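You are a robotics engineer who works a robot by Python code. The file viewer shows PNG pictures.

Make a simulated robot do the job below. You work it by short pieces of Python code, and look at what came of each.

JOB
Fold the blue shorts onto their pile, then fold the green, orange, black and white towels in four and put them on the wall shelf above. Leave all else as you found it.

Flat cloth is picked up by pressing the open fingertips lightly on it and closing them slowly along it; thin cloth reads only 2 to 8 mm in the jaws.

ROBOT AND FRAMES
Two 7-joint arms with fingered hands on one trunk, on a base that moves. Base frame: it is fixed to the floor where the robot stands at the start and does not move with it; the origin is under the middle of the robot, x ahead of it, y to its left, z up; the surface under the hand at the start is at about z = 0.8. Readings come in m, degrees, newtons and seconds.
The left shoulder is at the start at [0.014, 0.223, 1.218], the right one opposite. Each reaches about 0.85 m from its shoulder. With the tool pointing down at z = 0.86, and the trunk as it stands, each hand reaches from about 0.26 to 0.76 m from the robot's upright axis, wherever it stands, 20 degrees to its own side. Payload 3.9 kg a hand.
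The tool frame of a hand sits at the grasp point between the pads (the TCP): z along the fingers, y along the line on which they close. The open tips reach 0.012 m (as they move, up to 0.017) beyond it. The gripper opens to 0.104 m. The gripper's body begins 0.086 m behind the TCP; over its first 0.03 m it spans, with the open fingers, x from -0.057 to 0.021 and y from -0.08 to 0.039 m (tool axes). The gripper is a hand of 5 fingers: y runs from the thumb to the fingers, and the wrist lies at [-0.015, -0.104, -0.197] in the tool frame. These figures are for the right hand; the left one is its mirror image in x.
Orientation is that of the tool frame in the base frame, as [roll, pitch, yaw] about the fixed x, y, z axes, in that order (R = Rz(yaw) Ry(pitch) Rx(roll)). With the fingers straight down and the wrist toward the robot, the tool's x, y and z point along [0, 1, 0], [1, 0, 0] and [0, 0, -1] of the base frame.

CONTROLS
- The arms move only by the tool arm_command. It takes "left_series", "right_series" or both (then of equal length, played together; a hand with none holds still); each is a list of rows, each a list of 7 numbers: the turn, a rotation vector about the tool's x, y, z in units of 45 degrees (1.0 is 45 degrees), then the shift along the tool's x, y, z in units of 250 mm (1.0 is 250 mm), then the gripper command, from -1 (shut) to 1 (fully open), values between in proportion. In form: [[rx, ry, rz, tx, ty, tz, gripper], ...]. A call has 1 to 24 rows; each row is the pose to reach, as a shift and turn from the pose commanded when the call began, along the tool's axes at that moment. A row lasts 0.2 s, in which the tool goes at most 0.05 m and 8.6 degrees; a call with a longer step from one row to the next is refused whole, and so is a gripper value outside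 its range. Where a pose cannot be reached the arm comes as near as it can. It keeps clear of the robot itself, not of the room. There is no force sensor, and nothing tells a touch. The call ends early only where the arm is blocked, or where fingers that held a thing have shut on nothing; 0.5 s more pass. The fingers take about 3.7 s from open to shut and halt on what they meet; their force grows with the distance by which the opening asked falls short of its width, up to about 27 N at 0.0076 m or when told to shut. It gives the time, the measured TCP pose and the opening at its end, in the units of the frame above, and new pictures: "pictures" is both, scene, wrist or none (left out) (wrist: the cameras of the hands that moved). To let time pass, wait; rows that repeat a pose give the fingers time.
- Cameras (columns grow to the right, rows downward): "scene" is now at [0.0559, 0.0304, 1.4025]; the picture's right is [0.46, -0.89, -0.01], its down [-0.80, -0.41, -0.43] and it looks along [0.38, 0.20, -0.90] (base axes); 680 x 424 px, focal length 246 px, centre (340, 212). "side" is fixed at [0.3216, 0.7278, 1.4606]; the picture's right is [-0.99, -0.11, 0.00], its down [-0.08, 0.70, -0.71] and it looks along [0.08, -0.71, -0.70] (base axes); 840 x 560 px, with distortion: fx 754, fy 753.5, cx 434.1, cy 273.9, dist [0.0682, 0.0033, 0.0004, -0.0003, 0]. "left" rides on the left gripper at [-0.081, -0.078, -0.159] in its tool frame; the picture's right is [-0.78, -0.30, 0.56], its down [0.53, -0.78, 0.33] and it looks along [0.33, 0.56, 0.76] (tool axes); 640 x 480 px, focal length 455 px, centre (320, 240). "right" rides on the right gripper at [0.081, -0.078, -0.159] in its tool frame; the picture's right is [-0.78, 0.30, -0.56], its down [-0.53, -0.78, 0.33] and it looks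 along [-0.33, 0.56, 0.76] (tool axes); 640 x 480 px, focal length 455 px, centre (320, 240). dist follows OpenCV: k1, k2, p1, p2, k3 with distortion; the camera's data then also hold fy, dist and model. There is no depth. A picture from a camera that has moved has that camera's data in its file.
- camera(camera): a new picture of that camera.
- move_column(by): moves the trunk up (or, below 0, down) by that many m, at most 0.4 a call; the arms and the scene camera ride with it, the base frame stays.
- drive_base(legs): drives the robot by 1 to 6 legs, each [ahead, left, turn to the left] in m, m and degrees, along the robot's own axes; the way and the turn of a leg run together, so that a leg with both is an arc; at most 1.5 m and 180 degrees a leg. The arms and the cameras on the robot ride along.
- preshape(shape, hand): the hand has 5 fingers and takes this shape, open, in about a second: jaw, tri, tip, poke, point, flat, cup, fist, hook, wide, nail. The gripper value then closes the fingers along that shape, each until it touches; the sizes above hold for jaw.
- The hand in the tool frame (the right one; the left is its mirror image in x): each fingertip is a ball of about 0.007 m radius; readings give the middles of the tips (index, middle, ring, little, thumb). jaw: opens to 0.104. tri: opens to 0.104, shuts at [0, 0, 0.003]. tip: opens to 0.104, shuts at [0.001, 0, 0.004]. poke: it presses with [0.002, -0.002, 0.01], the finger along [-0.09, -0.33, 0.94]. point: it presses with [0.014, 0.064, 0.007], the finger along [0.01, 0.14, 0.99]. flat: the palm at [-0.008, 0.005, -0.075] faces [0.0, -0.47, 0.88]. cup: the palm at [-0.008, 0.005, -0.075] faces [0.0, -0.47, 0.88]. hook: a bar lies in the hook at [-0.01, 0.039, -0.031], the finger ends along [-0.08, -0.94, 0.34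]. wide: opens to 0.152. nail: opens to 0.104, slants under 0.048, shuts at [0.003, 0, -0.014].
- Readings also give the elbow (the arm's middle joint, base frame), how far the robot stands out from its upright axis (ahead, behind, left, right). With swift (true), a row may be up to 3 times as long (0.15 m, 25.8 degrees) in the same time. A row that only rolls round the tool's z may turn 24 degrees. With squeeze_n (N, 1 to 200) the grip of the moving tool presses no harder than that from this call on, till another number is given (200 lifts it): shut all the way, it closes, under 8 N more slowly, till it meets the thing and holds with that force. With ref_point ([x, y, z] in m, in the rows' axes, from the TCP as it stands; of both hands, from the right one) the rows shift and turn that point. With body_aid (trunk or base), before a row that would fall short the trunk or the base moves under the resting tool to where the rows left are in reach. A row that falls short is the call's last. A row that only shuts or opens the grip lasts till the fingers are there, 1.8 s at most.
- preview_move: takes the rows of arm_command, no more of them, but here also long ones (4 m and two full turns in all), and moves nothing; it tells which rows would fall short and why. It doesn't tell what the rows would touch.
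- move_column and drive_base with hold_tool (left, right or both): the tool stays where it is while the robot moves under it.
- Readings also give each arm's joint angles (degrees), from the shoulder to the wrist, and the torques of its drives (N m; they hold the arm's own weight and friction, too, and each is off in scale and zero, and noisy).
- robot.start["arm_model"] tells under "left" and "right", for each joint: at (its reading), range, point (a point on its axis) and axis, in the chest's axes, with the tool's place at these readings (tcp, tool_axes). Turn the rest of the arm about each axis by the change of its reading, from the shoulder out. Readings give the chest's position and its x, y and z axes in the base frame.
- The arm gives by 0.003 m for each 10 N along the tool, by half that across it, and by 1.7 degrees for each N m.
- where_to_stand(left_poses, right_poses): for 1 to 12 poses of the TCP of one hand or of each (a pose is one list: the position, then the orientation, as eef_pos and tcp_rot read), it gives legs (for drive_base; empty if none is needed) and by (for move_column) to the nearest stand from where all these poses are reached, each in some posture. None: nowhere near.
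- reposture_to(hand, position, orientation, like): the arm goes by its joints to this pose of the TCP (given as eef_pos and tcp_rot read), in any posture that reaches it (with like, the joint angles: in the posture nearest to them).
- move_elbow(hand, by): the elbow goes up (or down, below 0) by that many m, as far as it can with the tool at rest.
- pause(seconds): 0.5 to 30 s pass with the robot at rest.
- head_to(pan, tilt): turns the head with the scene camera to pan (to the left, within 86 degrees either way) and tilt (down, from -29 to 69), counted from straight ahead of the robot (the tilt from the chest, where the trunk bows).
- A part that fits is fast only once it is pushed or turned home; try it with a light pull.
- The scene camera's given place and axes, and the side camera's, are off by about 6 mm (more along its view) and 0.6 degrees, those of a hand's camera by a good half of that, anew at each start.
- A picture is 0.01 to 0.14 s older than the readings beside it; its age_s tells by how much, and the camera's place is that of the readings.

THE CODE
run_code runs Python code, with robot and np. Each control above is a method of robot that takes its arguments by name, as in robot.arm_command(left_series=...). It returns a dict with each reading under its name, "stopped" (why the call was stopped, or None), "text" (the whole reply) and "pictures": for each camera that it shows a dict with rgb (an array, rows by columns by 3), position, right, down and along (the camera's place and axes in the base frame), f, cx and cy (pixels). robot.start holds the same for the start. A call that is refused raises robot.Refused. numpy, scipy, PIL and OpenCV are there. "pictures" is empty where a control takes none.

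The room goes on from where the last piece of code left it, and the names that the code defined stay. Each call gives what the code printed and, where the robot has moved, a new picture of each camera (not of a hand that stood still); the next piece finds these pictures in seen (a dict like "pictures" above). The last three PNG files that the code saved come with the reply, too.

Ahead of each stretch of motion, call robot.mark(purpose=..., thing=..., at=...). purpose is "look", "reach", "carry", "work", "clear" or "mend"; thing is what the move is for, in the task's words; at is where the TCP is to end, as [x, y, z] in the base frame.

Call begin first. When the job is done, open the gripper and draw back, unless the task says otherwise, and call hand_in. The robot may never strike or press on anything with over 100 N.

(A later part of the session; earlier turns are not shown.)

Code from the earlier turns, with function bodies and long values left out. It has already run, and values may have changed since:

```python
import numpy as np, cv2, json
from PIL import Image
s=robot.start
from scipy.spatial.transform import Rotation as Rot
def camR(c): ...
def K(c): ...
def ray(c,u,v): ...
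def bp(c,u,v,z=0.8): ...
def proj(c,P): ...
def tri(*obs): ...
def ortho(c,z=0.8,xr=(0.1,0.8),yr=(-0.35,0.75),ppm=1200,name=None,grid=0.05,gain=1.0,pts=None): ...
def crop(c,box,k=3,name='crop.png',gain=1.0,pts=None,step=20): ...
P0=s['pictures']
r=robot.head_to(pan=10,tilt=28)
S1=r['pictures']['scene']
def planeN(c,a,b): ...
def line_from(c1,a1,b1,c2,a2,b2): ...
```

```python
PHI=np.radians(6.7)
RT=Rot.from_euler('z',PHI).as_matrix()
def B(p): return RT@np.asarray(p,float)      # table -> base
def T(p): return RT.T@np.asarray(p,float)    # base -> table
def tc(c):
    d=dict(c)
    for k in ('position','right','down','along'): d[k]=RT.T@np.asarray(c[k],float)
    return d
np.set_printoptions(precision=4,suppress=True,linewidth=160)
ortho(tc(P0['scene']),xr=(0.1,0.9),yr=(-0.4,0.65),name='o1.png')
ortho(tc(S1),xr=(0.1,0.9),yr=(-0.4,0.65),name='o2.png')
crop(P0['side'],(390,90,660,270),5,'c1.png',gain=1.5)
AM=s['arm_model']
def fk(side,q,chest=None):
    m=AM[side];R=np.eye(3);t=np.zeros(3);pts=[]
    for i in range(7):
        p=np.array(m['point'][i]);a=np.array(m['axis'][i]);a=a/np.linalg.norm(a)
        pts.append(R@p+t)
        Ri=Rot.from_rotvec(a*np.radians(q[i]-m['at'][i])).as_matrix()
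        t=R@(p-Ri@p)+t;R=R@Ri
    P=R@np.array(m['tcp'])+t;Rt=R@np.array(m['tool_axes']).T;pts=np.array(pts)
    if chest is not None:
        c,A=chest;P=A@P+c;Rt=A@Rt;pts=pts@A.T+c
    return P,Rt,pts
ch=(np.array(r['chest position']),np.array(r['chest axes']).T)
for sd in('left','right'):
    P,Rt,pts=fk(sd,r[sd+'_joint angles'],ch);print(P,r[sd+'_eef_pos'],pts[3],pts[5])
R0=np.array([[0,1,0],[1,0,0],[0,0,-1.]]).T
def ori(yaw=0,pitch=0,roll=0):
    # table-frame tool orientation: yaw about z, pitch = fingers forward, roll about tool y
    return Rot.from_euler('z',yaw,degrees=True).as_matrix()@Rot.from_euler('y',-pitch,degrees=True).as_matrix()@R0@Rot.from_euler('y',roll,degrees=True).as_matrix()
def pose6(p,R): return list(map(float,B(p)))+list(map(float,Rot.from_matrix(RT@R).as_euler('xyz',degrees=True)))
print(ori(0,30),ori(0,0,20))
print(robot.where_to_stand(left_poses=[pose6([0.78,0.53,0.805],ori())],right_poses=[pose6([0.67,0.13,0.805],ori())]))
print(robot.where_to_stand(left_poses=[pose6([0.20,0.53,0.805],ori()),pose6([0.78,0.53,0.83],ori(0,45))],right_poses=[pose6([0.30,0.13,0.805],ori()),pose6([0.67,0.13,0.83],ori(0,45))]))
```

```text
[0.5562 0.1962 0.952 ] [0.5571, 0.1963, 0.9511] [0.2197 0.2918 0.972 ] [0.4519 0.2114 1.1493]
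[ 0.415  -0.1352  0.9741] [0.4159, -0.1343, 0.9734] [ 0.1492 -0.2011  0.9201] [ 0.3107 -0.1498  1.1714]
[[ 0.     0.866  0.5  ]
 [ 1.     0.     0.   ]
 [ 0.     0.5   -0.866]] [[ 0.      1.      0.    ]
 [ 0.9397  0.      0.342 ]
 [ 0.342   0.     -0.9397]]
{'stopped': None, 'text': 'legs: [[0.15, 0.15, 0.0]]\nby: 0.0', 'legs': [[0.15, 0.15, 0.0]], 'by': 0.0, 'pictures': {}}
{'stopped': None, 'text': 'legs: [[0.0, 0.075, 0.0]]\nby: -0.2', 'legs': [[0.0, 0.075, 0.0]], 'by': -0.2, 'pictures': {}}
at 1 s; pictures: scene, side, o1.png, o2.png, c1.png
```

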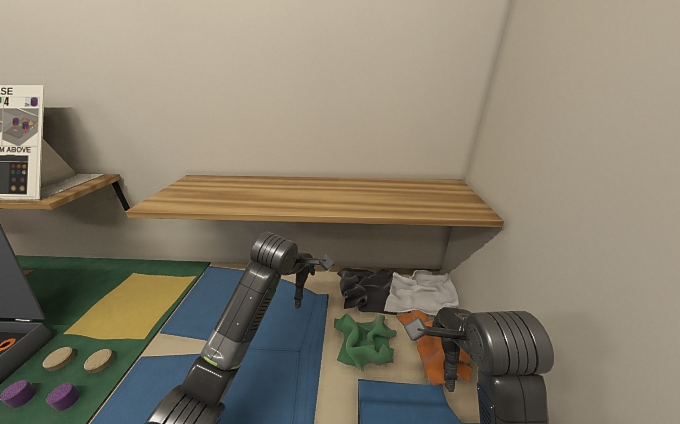

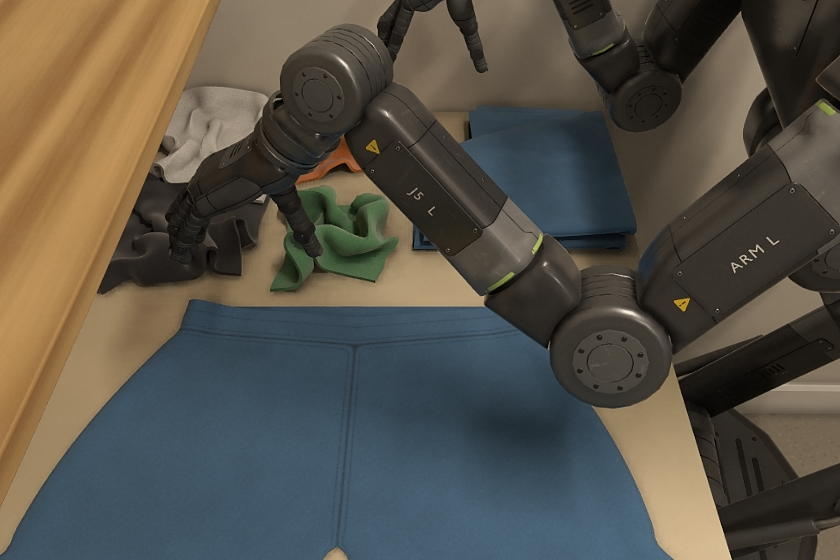

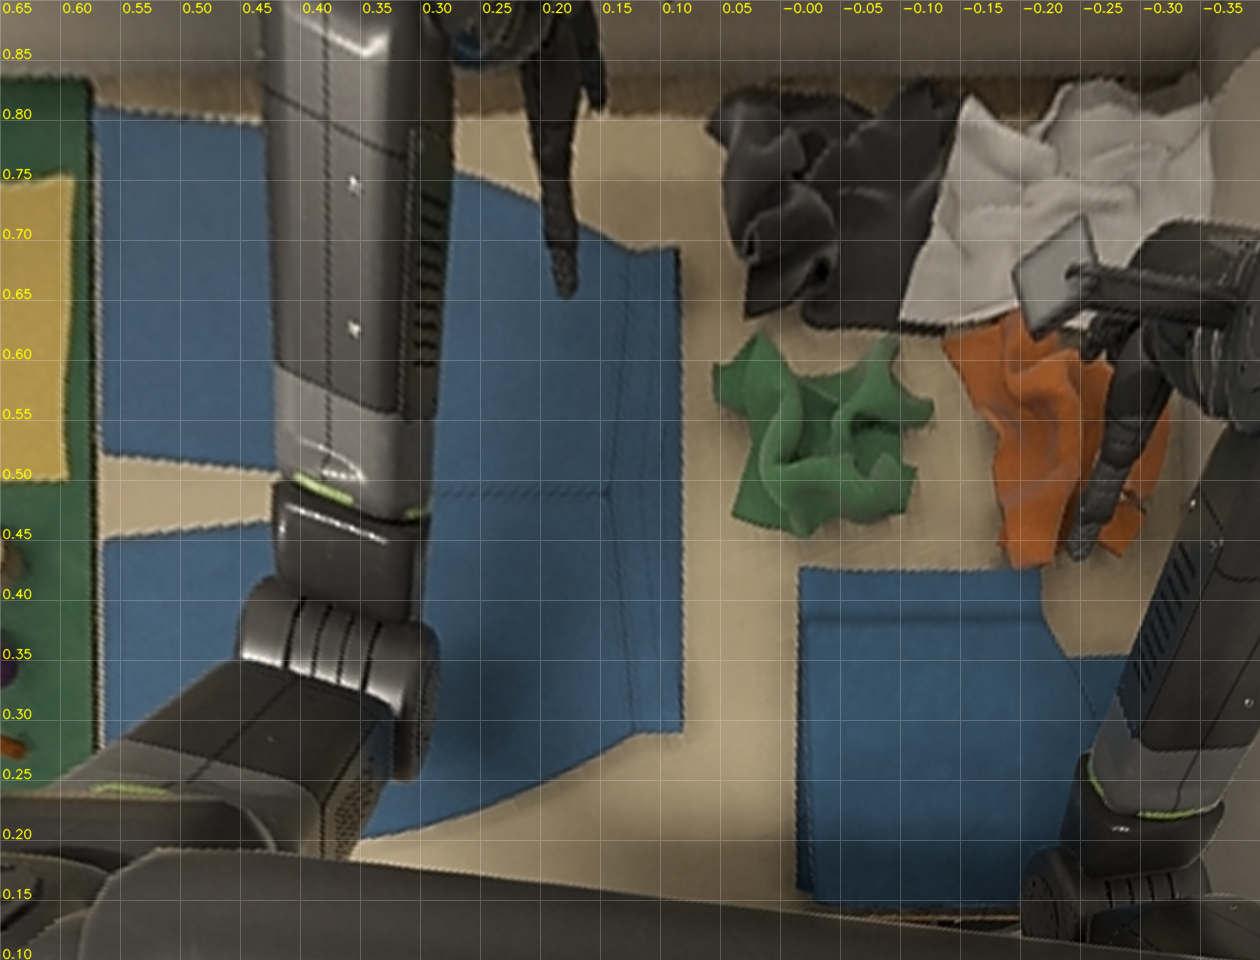

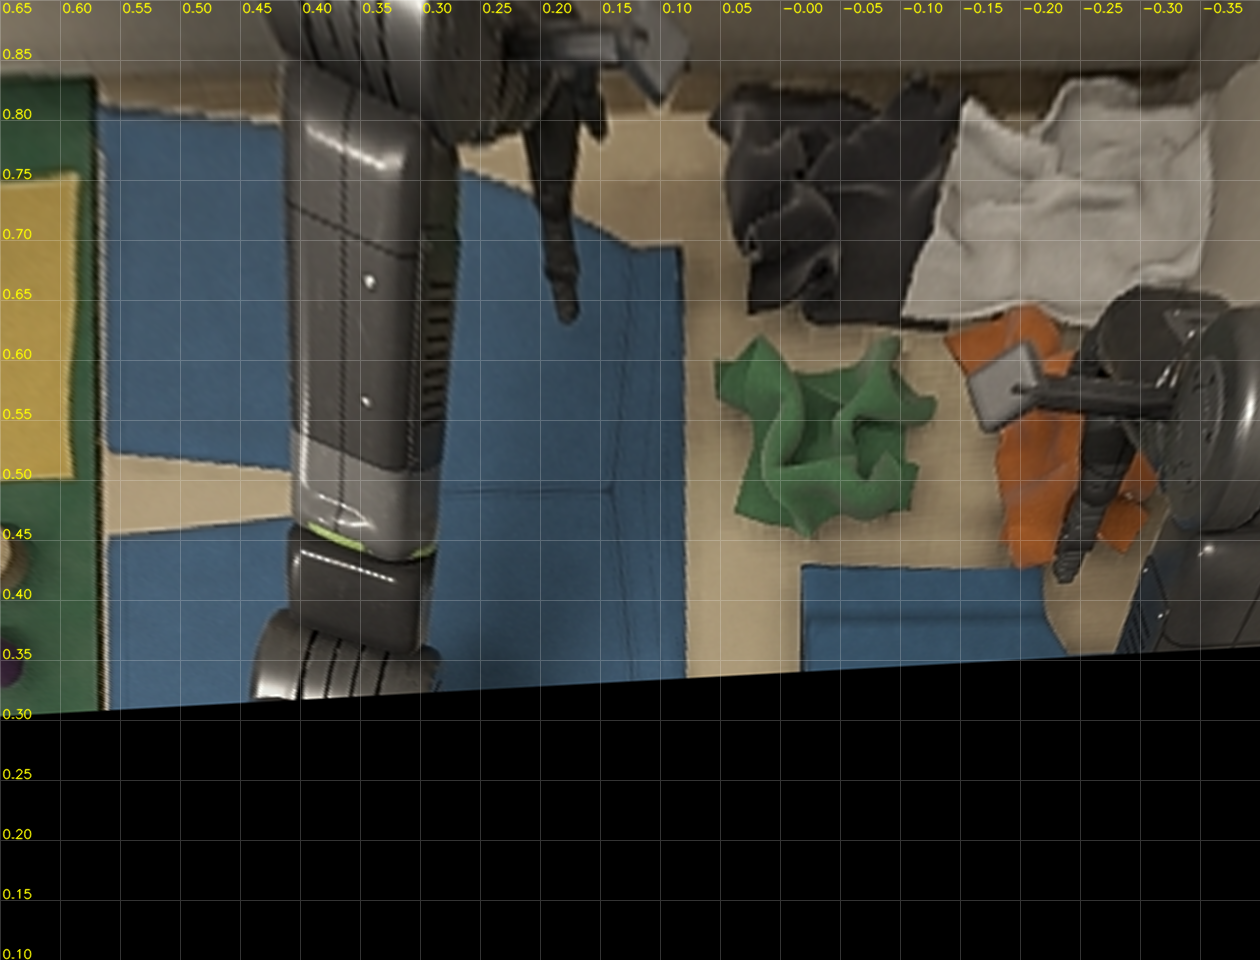

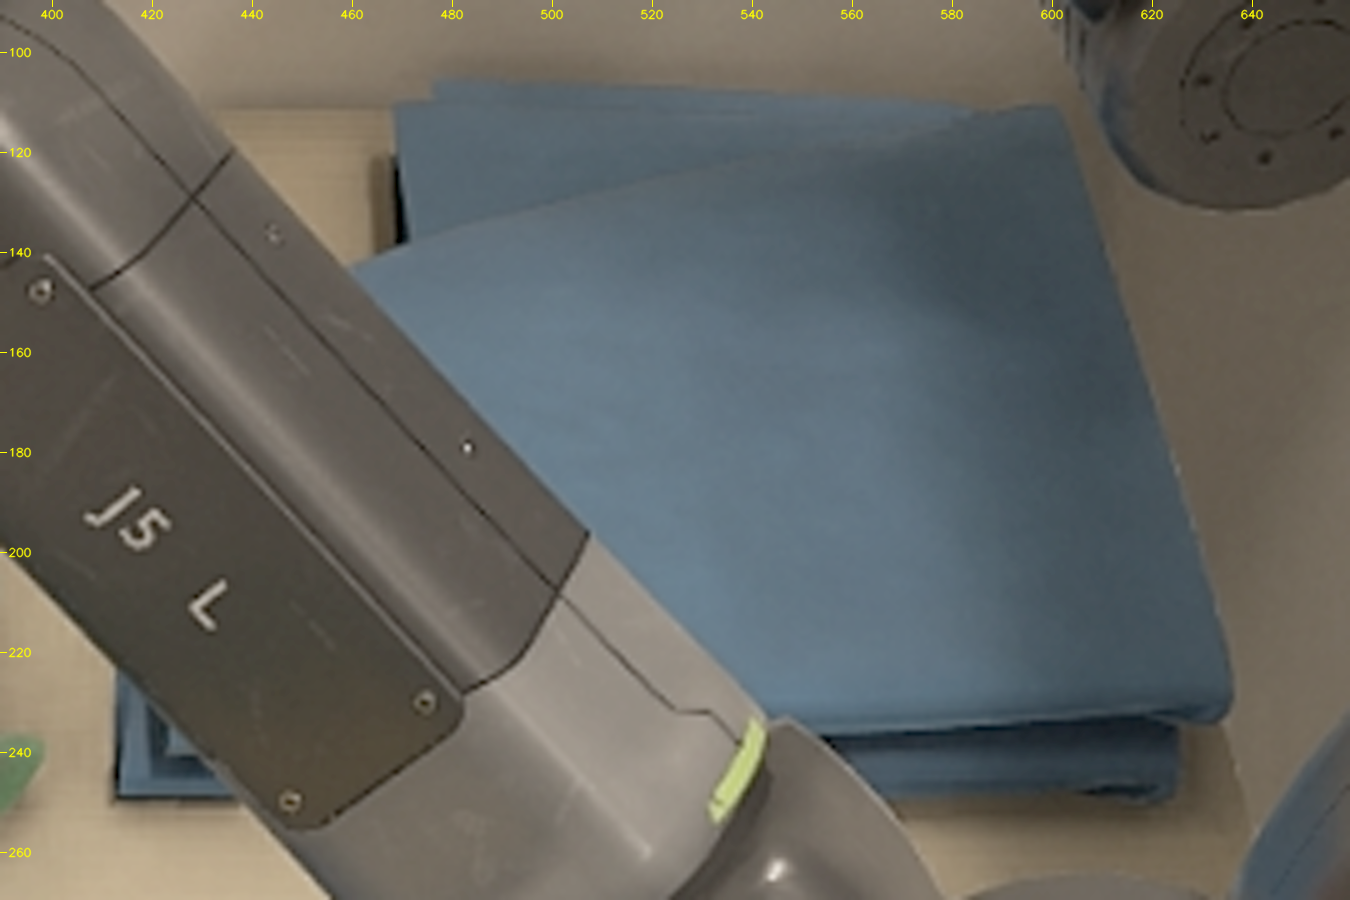

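```python
from scipy.interpolate import PchipInterpolator, CubicSpline
from scipy.spatial.transform import Slerp
ZT=0.800
ST={'r':r}
CMD={}
def meas(sd,rr=None):
    rr=rr or ST['r']
    return T(rr[sd+'_eef_pos']), RT.T@Rot.from_euler('xyz',rr[sd+'_tcp_rot'],degrees=True).as_matrix()
def sync(sds=('left','right')):
    for sd in sds:
        p,R=meas(sd); g=CMD[sd][2] if sd in CMD else 0.104
        CMD[sd]=(p,R,g)
sync()
def chest(rr=None):
    rr=rr or ST['r']
    return (T(rr['chest position']),RT.T@np.array(rr['chest axes']).T)
def tips(sd,rr=None):
    rr=rr or ST['r'];p,R=meas(sd,rr);return p+np.array(rr[sd+'_fingertips'])@R.T
def rep(rr=None,sds=('left','right')):
    rr=rr or ST['r']
    x,y,h=rr['robot x, y, heading']
    print('t',rr['time'],'stopped',rr['stopped'],'base',T([x,y,0])[:2],round(h-6.7,1),'chest',chest(rr)[0])
    for sd in sds:
        p,R=meas(sd,rr)
        print(' ',sd,'p',p,'err',p-CMD[sd][0],'rot err %.1f'%np.degrees(Rot.from_matrix(R.T@CMD[sd][1]).magnitude()),'gap',rr[sd+'_finger_gap'],'elbow',T(rr[sd+'_elbow']))
        print('    q',rr[sd+'_joint angles'],'tq',rr[sd+'_joint torques'])
def ik(sd,p,R,q0,ch=None,it=40):
    ch=ch or chest();q=np.array(q0,float);rng=np.array(AM[sd]['range'])
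    for k in range(it):
        P,Rt,_=fk(sd,q,ch)
        e=np.r_[p-P,0.25*Rot.from_matrix(R@Rt.T).as_rotvec()]
        if np.linalg.norm(e)<3e-4:break
        J=np.zeros((6,7))
        for i in range(7):
            d=q.copy();d[i]+=0.05;P2,R2,_=fk(sd,d,ch)
            J[:,i]=np.r_[P2-P,0.25*Rot.from_matrix(R2@Rt.T).as_rotvec()]/np.radians(0.05)
        mid=rng.mean(1);half=(rng[:,1]-rng[:,0])/2
        w=np.clip(1-((q-mid)/half)**8,0.02,1);W=np.diag(w)
        dq=W@J.T@np.linalg.solve(J@W@J.T+1e-4*np.eye(6),e)
        dq=np.degrees(dq);dq*=min(1,10/max(np.abs(dq).max(),1e-9))
        q=np.clip(q+dq,rng[:,0],rng[:,1])
    return q,float(np.linalg.norm(e))
def hand_spheres(sd,p,R,g):
    m=1 if sd=='right' else -1
    L=[([-0.015,-0.104,-0.197],0.062,'wrist'),([0.081,-0.078,-0.159],0.032,'cam'),([-0.015,-0.055,-0.135],0.045,'palm'),([-0.017,-0.005,-0.09],0.042,'knuckle'),
       ([-0.04,0.012+0.25*g,-0.055],0.018,'f'),([0.005,0.02+0.25*g,-0.05],0.018,'f'),([0,-0.03-0.2*g,-0.06],0.018,'th')]
    return [(p+R@np.array([m*a[0],a[1],a[2]]),rr_,n) for a,rr_,n in L]
BOX={'table':([0.14,-0.35,0.75],[0.84,2,0.8]),'shelf':([0.59,-0.35,1.14],[0.85,0.57,1.172]),'back':([0.838,-1,0],[1,2,2]),'wall':([-2,-1,0],[1,-0.343,2]),'pile':([0.15,-0.33,0.8],[0.425,-0.015,0.84])}
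def clear(sph):
    out={}
    for k,(a,b) in BOX.items():
        best=min((np.linalg.norm(np.maximum(np.maximum(np.array(a)-c,c-np.array(b)),0))-rr_,n) for c,rr_,n in sph)
        out[k]=best
    return out
def arm_spheres(pts):
    e,w=pts[3],pts[5]
    return [(e,0.065,'elbow')]+[(e+(w-e)*t,0.048,'fore') for t in (0.3,0.55,0.8)]
def build(sd,wps,n):
    # wps: list of (p,R,g[,t]); None keeps the last value; t in (0,1] is the share of the move
    p0,R0_,g0=CMD[sd];P=[p0];Rs=[R0_];G=[g0];ts=[0]
    for w in wps:
        P.append(P[-1] if w[0] is None else np.array(w[0],float));Rs.append(Rs[-1] if w[1] is None else w[1]);G.append(G[-1] if w[2] is None else w[2])
        ts.append(w[3] if len(w)>3 else None)
    P=np.array(P)
    if any(t is None for t in ts):
        d=[max(np.linalg.norm(P[i+1]-P[i]),0.3*Rot.from_matrix(Rs[i].T@Rs[i+1]).magnitude(),1e-3)**0.8 for i in range(len(P)-1)]
        ts=np.r_[0,np.cumsum(d)]
    ts=np.array(ts,float);ts/=ts[-1]
    x=np.arange(1,n+1)/n
    sx=0.55*x+0.45*(3*x**2-2*x**3) if build.ease else x
    pp=PchipInterpolator(ts,P)(sx);gg=np.interp(sx,ts,G);RR=Slerp(ts,Rot.from_matrix(np.array(Rs)))(np.clip(sx,0,1)).as_matrix()
    return [(pp[i],RR[i],gg[i]) for i in range(n)]
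build.ease=True
def steps(sd,path):
    a=[CMD[sd]]+path
    return (max(np.linalg.norm(a[i+1][0]-a[i][0]) for i in range(len(path))),max(np.degrees(Rot.from_matrix(a[i][1].T@a[i+1][1]).magnitude()) for i in range(len(path))))
def plan(left=None,right=None,v=0.04,w=8.0,nmin=1):
    W={k:x for k,x in (('left',left),('right',right)) if x is not None}
    n=nmin
    while True:
        paths={k:build(k,x,n) for k,x in W.items()}
        if all(steps(k,x)[0]<=v and steps(k,x)[1]<=w for k,x in paths.items()):return paths
        n+=1
def rows(base,path):
    p0,R0_,_=base
    return [[float(x) for x in np.r_[Rot.from_matrix(R0_.T@R).as_rotvec()/(np.pi/4),R0_.T@(p-p0)/0.25,np.clip(g/0.052-1,-1,1)]] for p,R,g in path]
def check(paths,prev=True):
    for sd,path in paths.items():
        q=ST['r'][sd+'_joint angles'];worst={};emax=0
        for p,R,g in path:
            q,e=ik(sd,p,R,q);emax=max(emax,e);_,_,pts=fk(sd,q,chest())
            for k,x in clear(hand_spheres(sd,p,R,g)+arm_spheres(pts)).items():
                if k not in worst or x[0]<worst[k][0]:worst[k]=x
        print(sd,len(path),'rows ikerr %.4f'%emax,'q',q.round(0),'elbow',pts[3].round(3),{k:(round(float(x[0]),3),x[1]) for k,x in worst.items() if x[0]<0.08})
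    if len(paths)==2:
        d=min((np.linalg.norm(a[0]-b[0])-a[1]-b[1],a[2],b[2]) for l,r_ in zip(paths['left'],paths['right']) for a in hand_spheres('left',*l) for b in hand_spheres('right',*r_))
        print('hand-hand',d)
    if prev:
        n=len(next(iter(paths.values())));idx=np.unique(np.linspace(0,n-1,min(n,24)).round().astype(int))
        try: print('preview:',robot.preview_move(**{sd+'_series':rows(CMD[sd],[x[i] for i in idx]) for sd,x in paths.items()})['text'])
        except robot.Refused as ex: print('preview refused',ex)
def run(paths,purpose=None,thing=None,pics='none',**kw):
    if purpose:
        sd=kw.pop('main',None) or list(paths)[0]
        robot.mark(purpose=purpose,thing=thing,at=[float(x) for x in B(paths[sd][-1][0]).round(4)])
    n=len(next(iter(paths.values())));k=int(np.ceil(n/24));cuts=np.linspace(0,n,k+1).round().astype(int)
    for a,b in zip(cuts[:-1],cuts[1:]):
        rr=robot.arm_command(**{sd+'_series':rows(CMD[sd],x[a:b]) for sd,x in paths.items()},pictures=pics if b==n else 'none',**kw)
        ST['r']=rr
        for sd,x in paths.items():CMD[sd]=x[b-1]
        if rr['stopped']:
            print('STOPPED',rr['stopped']);rep();sync(list(paths));return rr
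    return rr
def head(pan,tilt):
    rr=robot.head_to(pan=pan,tilt=tilt);ST['r']=rr;return rr
for z in (0.8,0.81,0.82): print(z,bp(tc(P0['left']),426,209,z),bp(tc(P0['left']),387,241,z),bp(tc(P0['left']),639,450,z),bp(tc(P0['left']),598,479,z))
pl=plan(left=[([0.625,0.108,0.875],ori(),0.075),([0.662,0.102,0.84],ori(),0.062)],nmin=9)
check(pl)
```

```text
0.8 [0.6856 0.0776 0.8   ] [0.685  0.1174 0.8   ] [0.4875 0.0677 0.8   ] [0.4849 0.0937 0.8   ]
0.81 [0.6793 0.077  0.81  ] [0.6787 0.1156 0.81  ] [0.4876 0.0675 0.81  ] [0.4851 0.0926 0.81  ]
0.82 [0.6729 0.0764 0.82  ] [0.6724 0.1137 0.82  ] [0.4876 0.0672 0.82  ] [0.4852 0.0915 0.82  ]
left 9 rows ikerr 0.0000 q [ 43.   6. -18.  63.   3. -68.  22.] elbow [0.276 0.218 0.99 ] {'table': (0.072, 'f'), 'shelf': (0.034, 'wrist')}
preview: every row is in reach
left fingertips at the last pose, as now bent (base frame): [[0.703, 0.179, 0.839], [0.702, 0.196, 0.838], [0.701, 0.213, 0.842], [0.696, 0.227, 0.861], [0.586, 0.171, 0.839]]
at 1 s; pictures: scene, side
```

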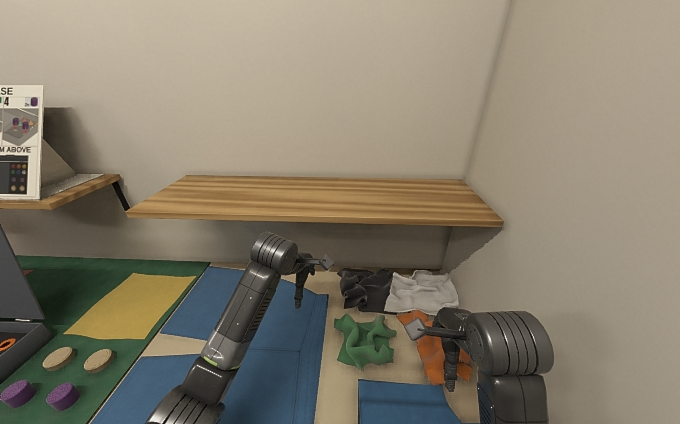

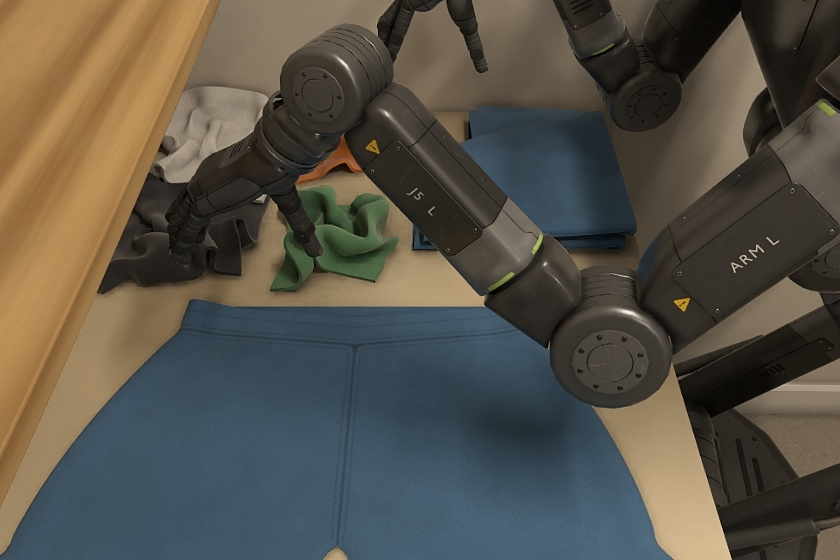

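```python
robot.mark(purpose="reach",thing="blue shorts",at=[float(x) for x in B([0.662,0.102,0.84])])
head(12,52)
pl=plan(left=[([0.625,0.108,0.872],ori(),0.074),([0.658,0.100,0.835],ori(),0.062)],nmin=9)
rr=run(pl,'reach','blue shorts',pics='both');rep();print(rr['left_fingertips'])
```

```text
t 5.4 stopped None base [-0.0049  0.0022] -6.7 chest [-0.0242  0.0032  1.2184]
  left p [0.6579 0.0998 0.8362] err [-0.0001 -0.0002  0.0012] rot err 0.3 gap 0.061 elbow [0.2806 0.2459 0.997 ]
    q [44.5, 11.2, -29.2, 64.8, 10.3, -67.4, 29.3] tq [24.08, 0.74, 3.16, 8.02, -0.47, 0.92, 0.05]
  right p [ 0.3975 -0.1821  0.9734] err [ 0.0001 -0.0002  0.    ] rot err 0.0 gap 0.1037 elbow [ 0.1245 -0.217   0.92  ]
    q [21.7, -3.0, -14.1, 128.9, -7.4, -113.8, 9.8] tq [9.36, -1.92, 0.53, 4.38, -0.16, 0.75, -0.02]
[[-0.006, 0.0377, 0.004], [0.0109, 0.0376, 0.0047], [0.0267, 0.0386, -0.0001], [0.0433, 0.0404, -0.012], [0.0002, -0.0383, 0.0029]]
at 5 s; pictures: scene, left, side
```

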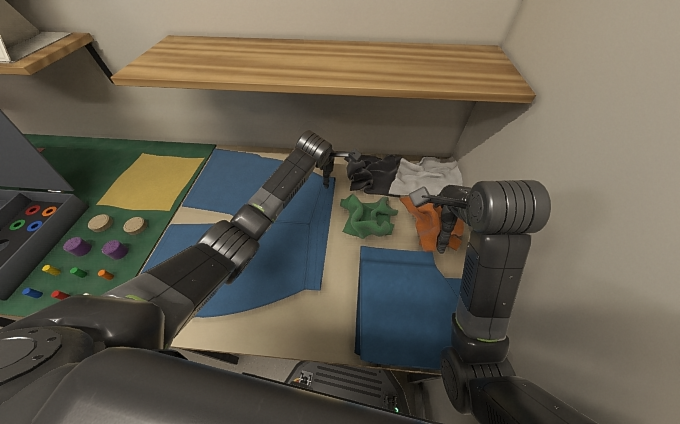

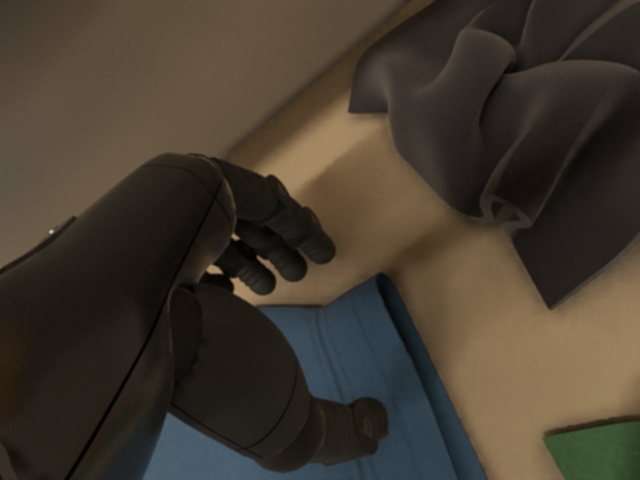

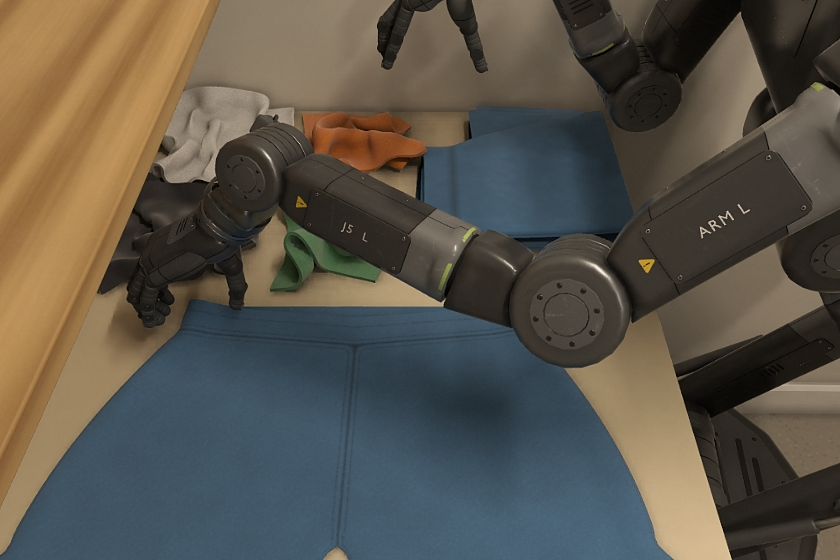

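```python
L0=tc(P0['left']);L1=tc(seen['left']);SD=tc(seen['side']);SC=tc(seen['scene'])
P1=dict(seen)
print('waist top corner',tri((L0,426,209),(L1,381,273)))
print('waist notch',tri((L0,387,241),(L1,324,306)))
print('black far corner',tri((L0,385,115),(L1,349,112)))
print('black near corner',tri((L0,531,211),(L1,551,309)))
print('green corner',tri((L0,536,277),(L1,545,436)))
for n,p,uv in (('wc',tri((L0,426,209),(L1,381,273))[0],(192,299)),('green',tri((L0,536,277),(L1,545,436))[0],(271,291)),('blk',tri((L0,385,115),(L1,349,112))[0],(100,292))):
    print(n,proj(SD,p),uv)
tp=np.r_[tips('left'),tips('right')];print(tp)
crop(SD,(100,230,300,350),6,'c1.png',gain=1.4,pts=tp)
crop(SD,(350,0,520,100),6,'c2.png',gain=1.4,pts=tp)
crop(L1,(180,160,520,480),3,'c3.png',gain=1.5,pts=tp)
```

```text
waist top corner (array([0.6789, 0.077 , 0.8105]), [0.0, 0.0])
waist notch (array([0.688 , 0.1183, 0.7956]), [0.0002, 0.0002])
black far corner (array([0.787 , 0.0551, 0.8041]), [0.0006, 0.0006])
black near corner (array([0.6309, 0.0231, 0.8009]), [0.0001, 0.0001])
green corner (array([0.5921, 0.0492, 0.801 ]), [0.0, 0.0])
wc [194.6548 305.1548] (192, 299)
green [274.1925 293.097 ] (271, 291)
blk [107.2555 296.1276] (100, 292)
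[[ 0.6956  0.0937  0.8323]
 [ 0.6956  0.1106  0.8316]
 [ 0.6966  0.1264  0.8364]
 [ 0.6984  0.143   0.8483]
 [ 0.6197  0.1002  0.8332]
 [ 0.4559 -0.1821  0.9706]
 [ 0.4552 -0.2002  0.9693]
 [ 0.4528 -0.2174  0.9739]
 [ 0.4499 -0.231   0.9922]
 [ 0.3385 -0.1748  0.971 ]]
at 5 s; pictures: c1.png, c2.png, c3.png
```

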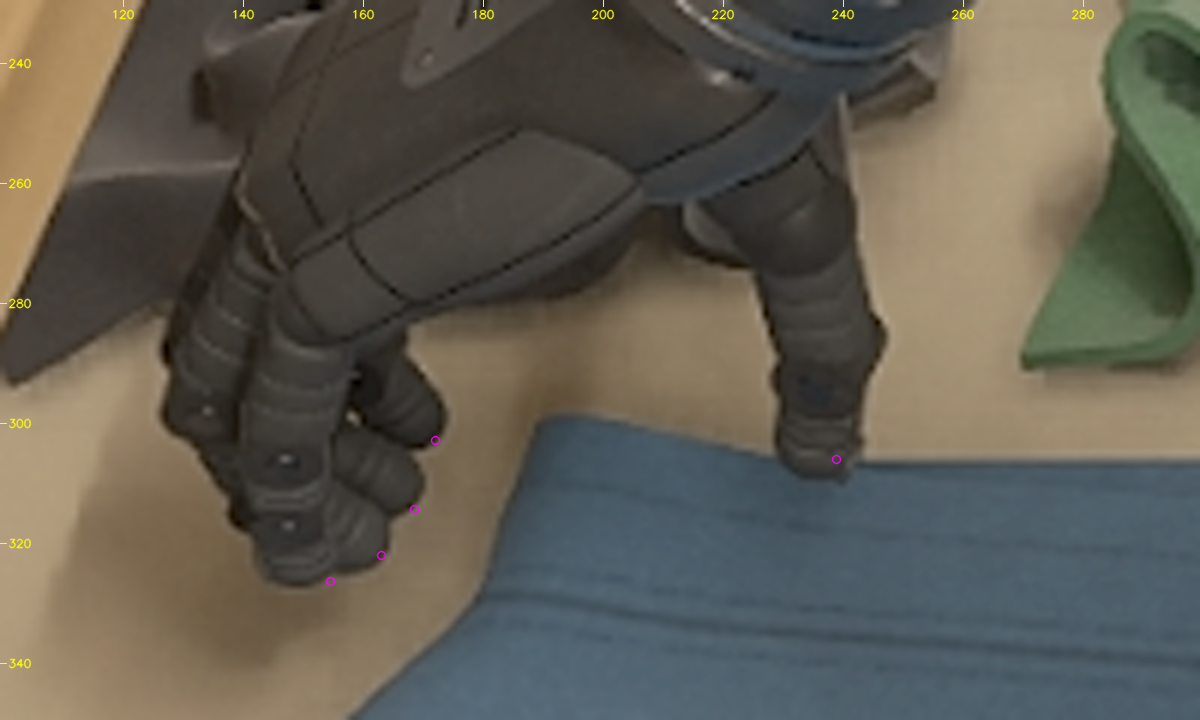

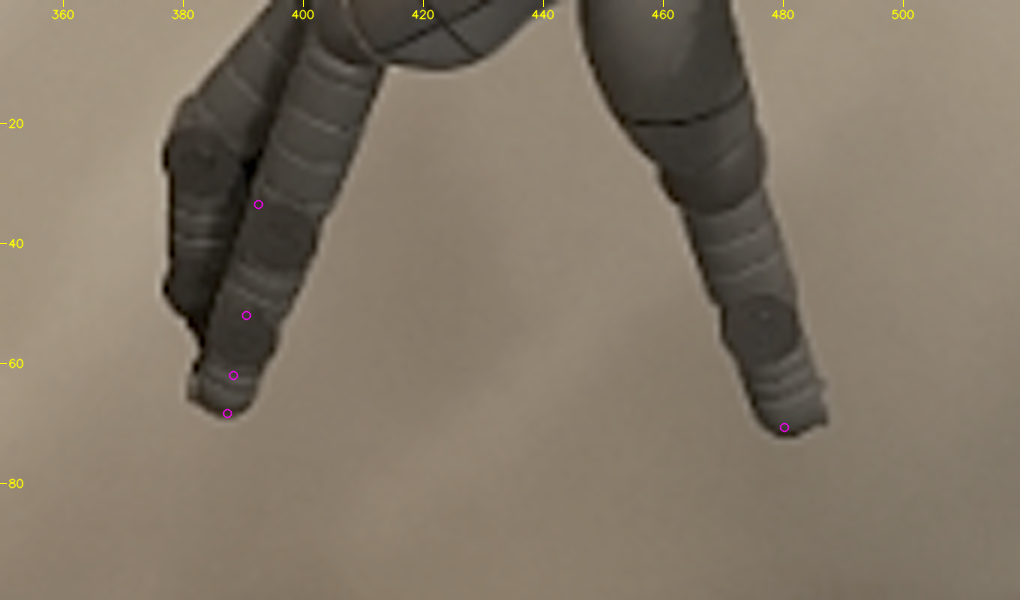

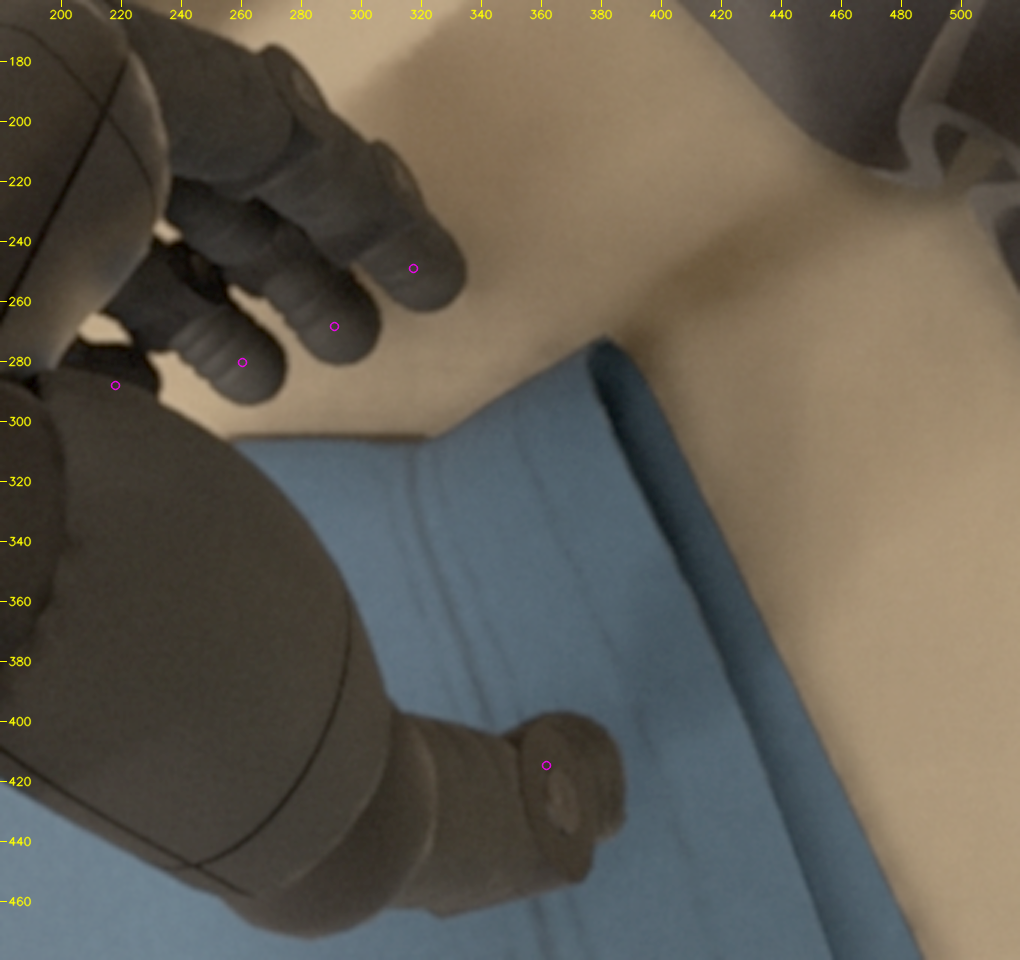

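```python
def side_c(c):
    d=tc(c);d['cx']=d['cx']-3;d['cy']=d['cy']-4;return d
pl=plan(left=[([0.657,0.103,0.808],None,None)],v=0.008)
rr=run(pl,'reach','blue shorts',pics='wrist');rep(sds=['left']);print(rr['left_fingertips']);print(tips('left'))
```

```text
t 6.5 stopped None base [-0.0049  0.0022] -6.7 chest [-0.0252  0.0031  1.2186]
  left p [0.6571 0.1023 0.8133] err [ 0.0001 -0.0007  0.0053] rot err 0.3 gap 0.0613 elbow [0.2764 0.2444 0.992 ]
    q [43.4, 10.8, -29.3, 61.8, 9.8, -63.6, 29.3] tq [19.27, 0.54, 2.18, 5.24, -0.36, 0.4, -0.09]
[[-0.006, 0.0377, 0.004], [0.0109, 0.0376, 0.0047], [0.0267, 0.0386, -0.0001], [0.0433, 0.0404, -0.012], [0.0002, -0.0383, 0.0029]]
[[0.6948 0.0962 0.8094]
 [0.6948 0.1131 0.8087]
 [0.6958 0.1289 0.8135]
 [0.6976 0.1455 0.8254]
 [0.6188 0.1027 0.8103]]
at 7 s; pictures: scene, left, side
```

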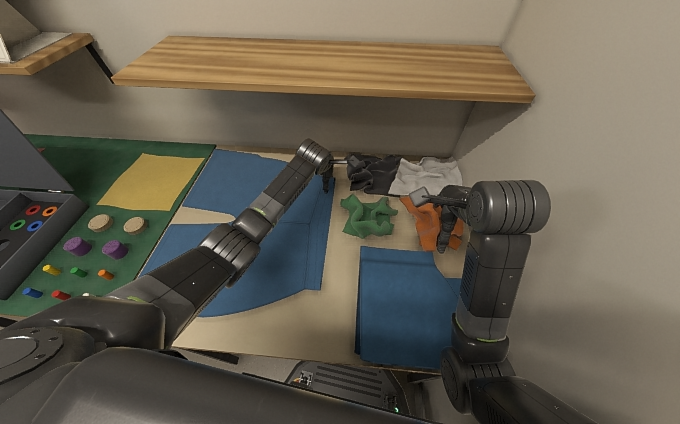

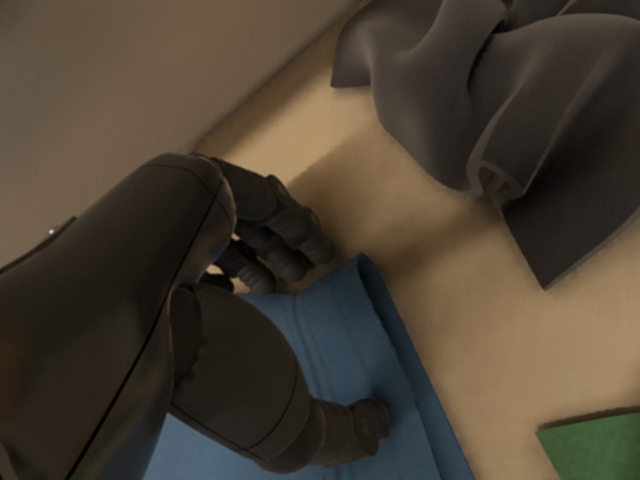

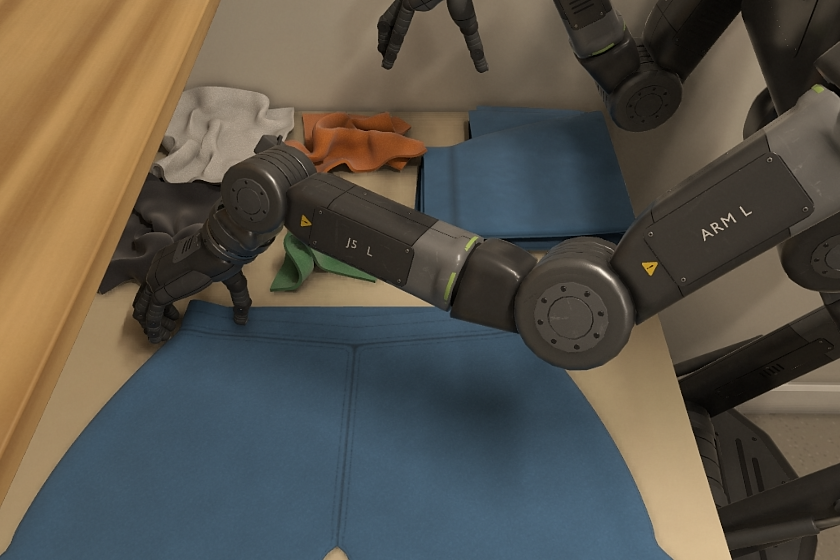

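```python
build.ease=False
pl=plan(left=[([0.636,0.103,0.8095],None,0.0,0.8),(None,None,0.0,1.0)],nmin=15)
rr=run(pl,'reach','blue shorts',pics='wrist');rep(sds=['left']);print(rr['left_fingertips'])
build.ease=True
Image.fromarray(rr['pictures']['left']['rgb']).save('c1.png')
if not rr['stopped']:
    pl=plan(left=[([0.615,0.103,0.86],None,0.0)],v=0.015)
    rr=run(pl,'work','blue shorts',pics='wrist');rep(sds=['left']);print(rr['left_fingertips'])
```

```text
t 10.3 stopped None base [-0.0049  0.0022] -6.7 chest [-0.0247  0.0032  1.2184]
  left p [0.636  0.1028 0.8126] err [ 0.     -0.0002  0.0031] rot err 0.4 gap 0.0084 elbow [0.2606 0.2553 0.978 ]
    q [39.6, 12.4, -29.2, 69.1, 8.9, -66.6, 30.8] tq [19.27, 1.17, 2.64, 5.67, -0.25, 0.3, 0.01]
[[-0.0037, 0.0132, 0.0042], [0.0114, 0.0134, 0.0032], [0.0278, 0.0076, 0.001], [0.0425, 0.0097, -0.0116], [-0.0003, -0.0031, 0.0003]]
t 11.8 stopped None base [-0.0049  0.0022] -6.7 chest [-0.0244  0.0035  1.2184]
  left p [0.6145 0.1031 0.8612] err [-0.0005  0.0001  0.0012] rot err 0.3 gap 0.0071 elbow [0.2569 0.2669 0.977 ]
    q [38.7, 14.3, -28.0, 81.1, 9.8, -77.1, 31.3] tq [22.55, 0.88, 3.79, 8.05, -0.33, 0.93, 0.05]
[[-0.0048, 0.0139, 0.0038], [0.0123, 0.0124, 0.0039], [0.028, 0.0073, 0.0008], [0.0428, 0.0085, -0.0123], [-0.0004, -0.0035, 0.0002]]
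at 12 s; pictures: scene, left, side, c1.png
```

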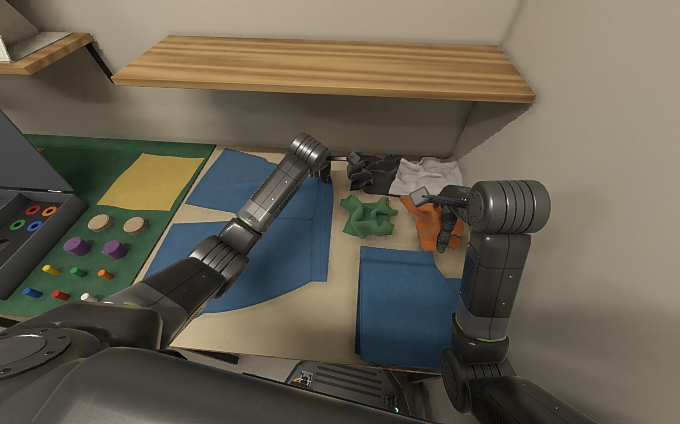

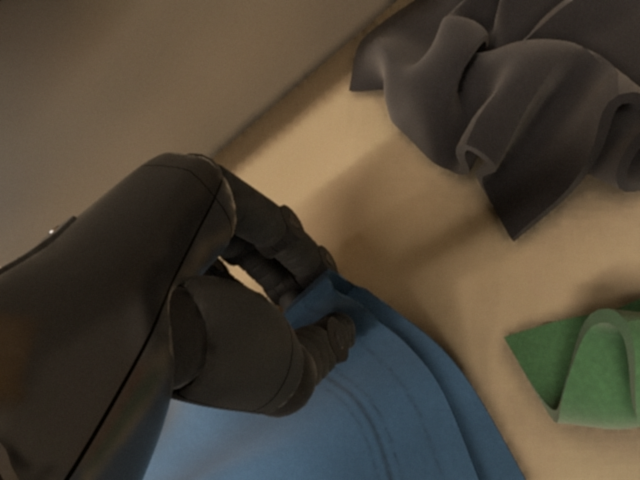

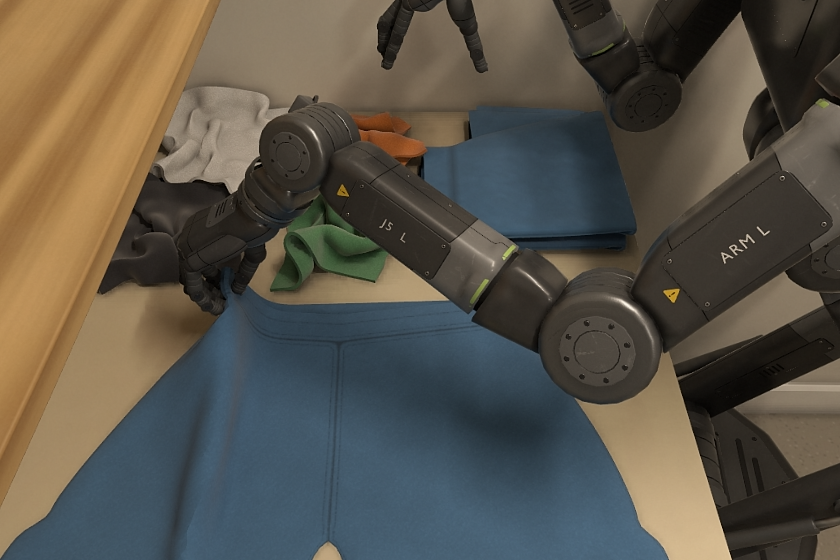

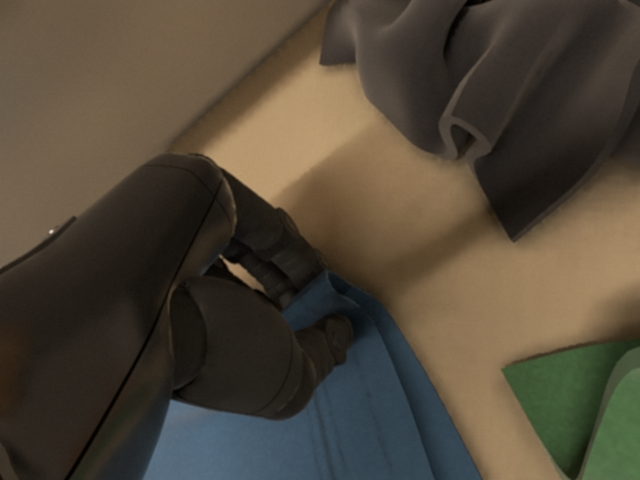

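```python
pl=plan(left=[([0.57,0.102,0.915],ori(0,4),0.0),([0.50,0.100,0.935],ori(0,8),0.0),([0.41,0.100,0.905],ori(0,12),0.0)],v=0.025)
check(pl)
rr=run(pl,'work','blue shorts',pics='wrist');rep(sds=['left'])
```

```text
left 12 rows ikerr 0.0002 q [ 11.  24. -35. 133.  -9. -93.  46.] elbow [0.125 0.334 0.923] {'table': (0.059, 'elbow'), 'shelf': (0.051, 'wrist')}
preview: every row is in reach
left fingertips at the last pose, as now bent (base frame): [[0.41, 0.143, 0.905], [0.406, 0.16, 0.905], [0.398, 0.175, 0.907], [0.396, 0.19, 0.92], [0.392, 0.145, 0.905]]
t 15.4 stopped None base [-0.0049  0.0022] -6.7 chest [-0.0256  0.0037  1.2186]
  left p [0.4095 0.1001 0.9058] err [-0.0005  0.0001  0.0008] rot err 0.0 gap 0.0029 elbow [0.127  0.3355 0.924 ]
    q [11.6, 24.4, -35.4, 133.5, -9.0, -92.9, 46.2] tq [11.32, 2.12, 3.29, 6.72, -0.82, 1.14, 0.07]
at 15 s; pictures: scene, left, side
```

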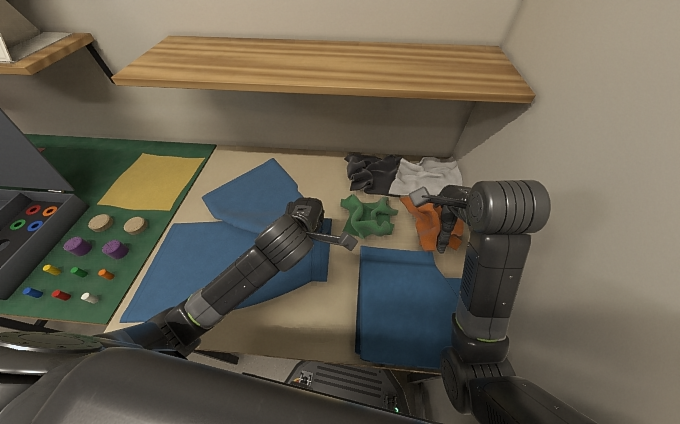

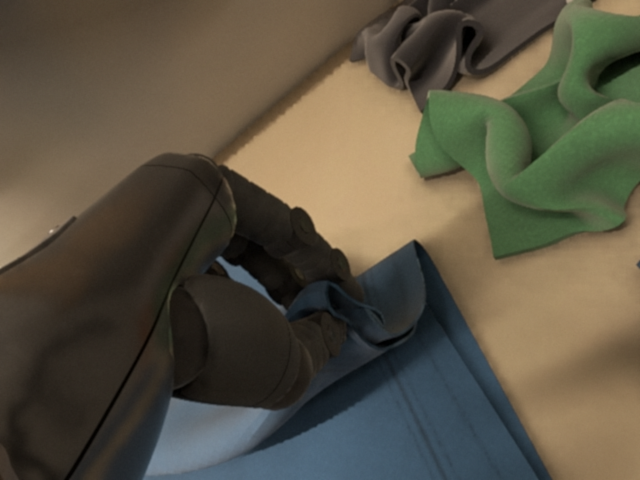

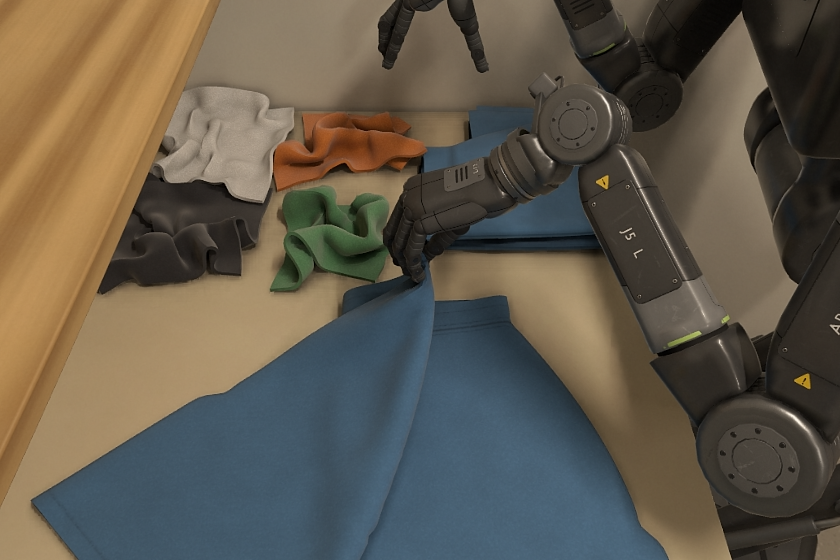

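```python
SD=side_c(seen['side']);SC=tc(seen['scene']);L2=tc(seen['left'])
ortho(SD,z=0.805,xr=(0.1,0.85),yr=(-0.36,0.5),name='o1.png',ppm=1400)
ortho(SC,z=0.805,xr=(0.1,0.85),yr=(-0.36,0.62),name='o2.png')
crop(L2,(240,200,500,440),4,'c1.png',gain=1.5,pts=tips('left'))
print(rr['left_fingertips'])
pl=plan(left=[([0.365,0.100,0.865],ori(0,14),0.0),([0.338,0.100,0.828],ori(0,14),0.0)],v=0.02)
check(pl)
```

```text
[[-0.0093, 0.0102, 0.004], [0.011, 0.0115, 0.004], [0.0279, 0.006, 0.0015], [0.0422, 0.0063, -0.0118], [0.0018, -0.0002, 0.0]]
left 7 rows ikerr 0.0000 q [ -6.  29. -43. 133. -27. -79.  58.] elbow [0.038 0.369 0.926] {'table': (0.06, 'elbow')}
preview: every row is in reach
left fingertips at the last pose, as now bent (base frame): [[0.335, 0.13, 0.828], [0.335, 0.151, 0.828], [0.326, 0.167, 0.829], [0.321, 0.18, 0.842], [0.323, 0.14, 0.829]]
at 16 s; pictures: scene, side, o1.png, o2.png, c1.png
```

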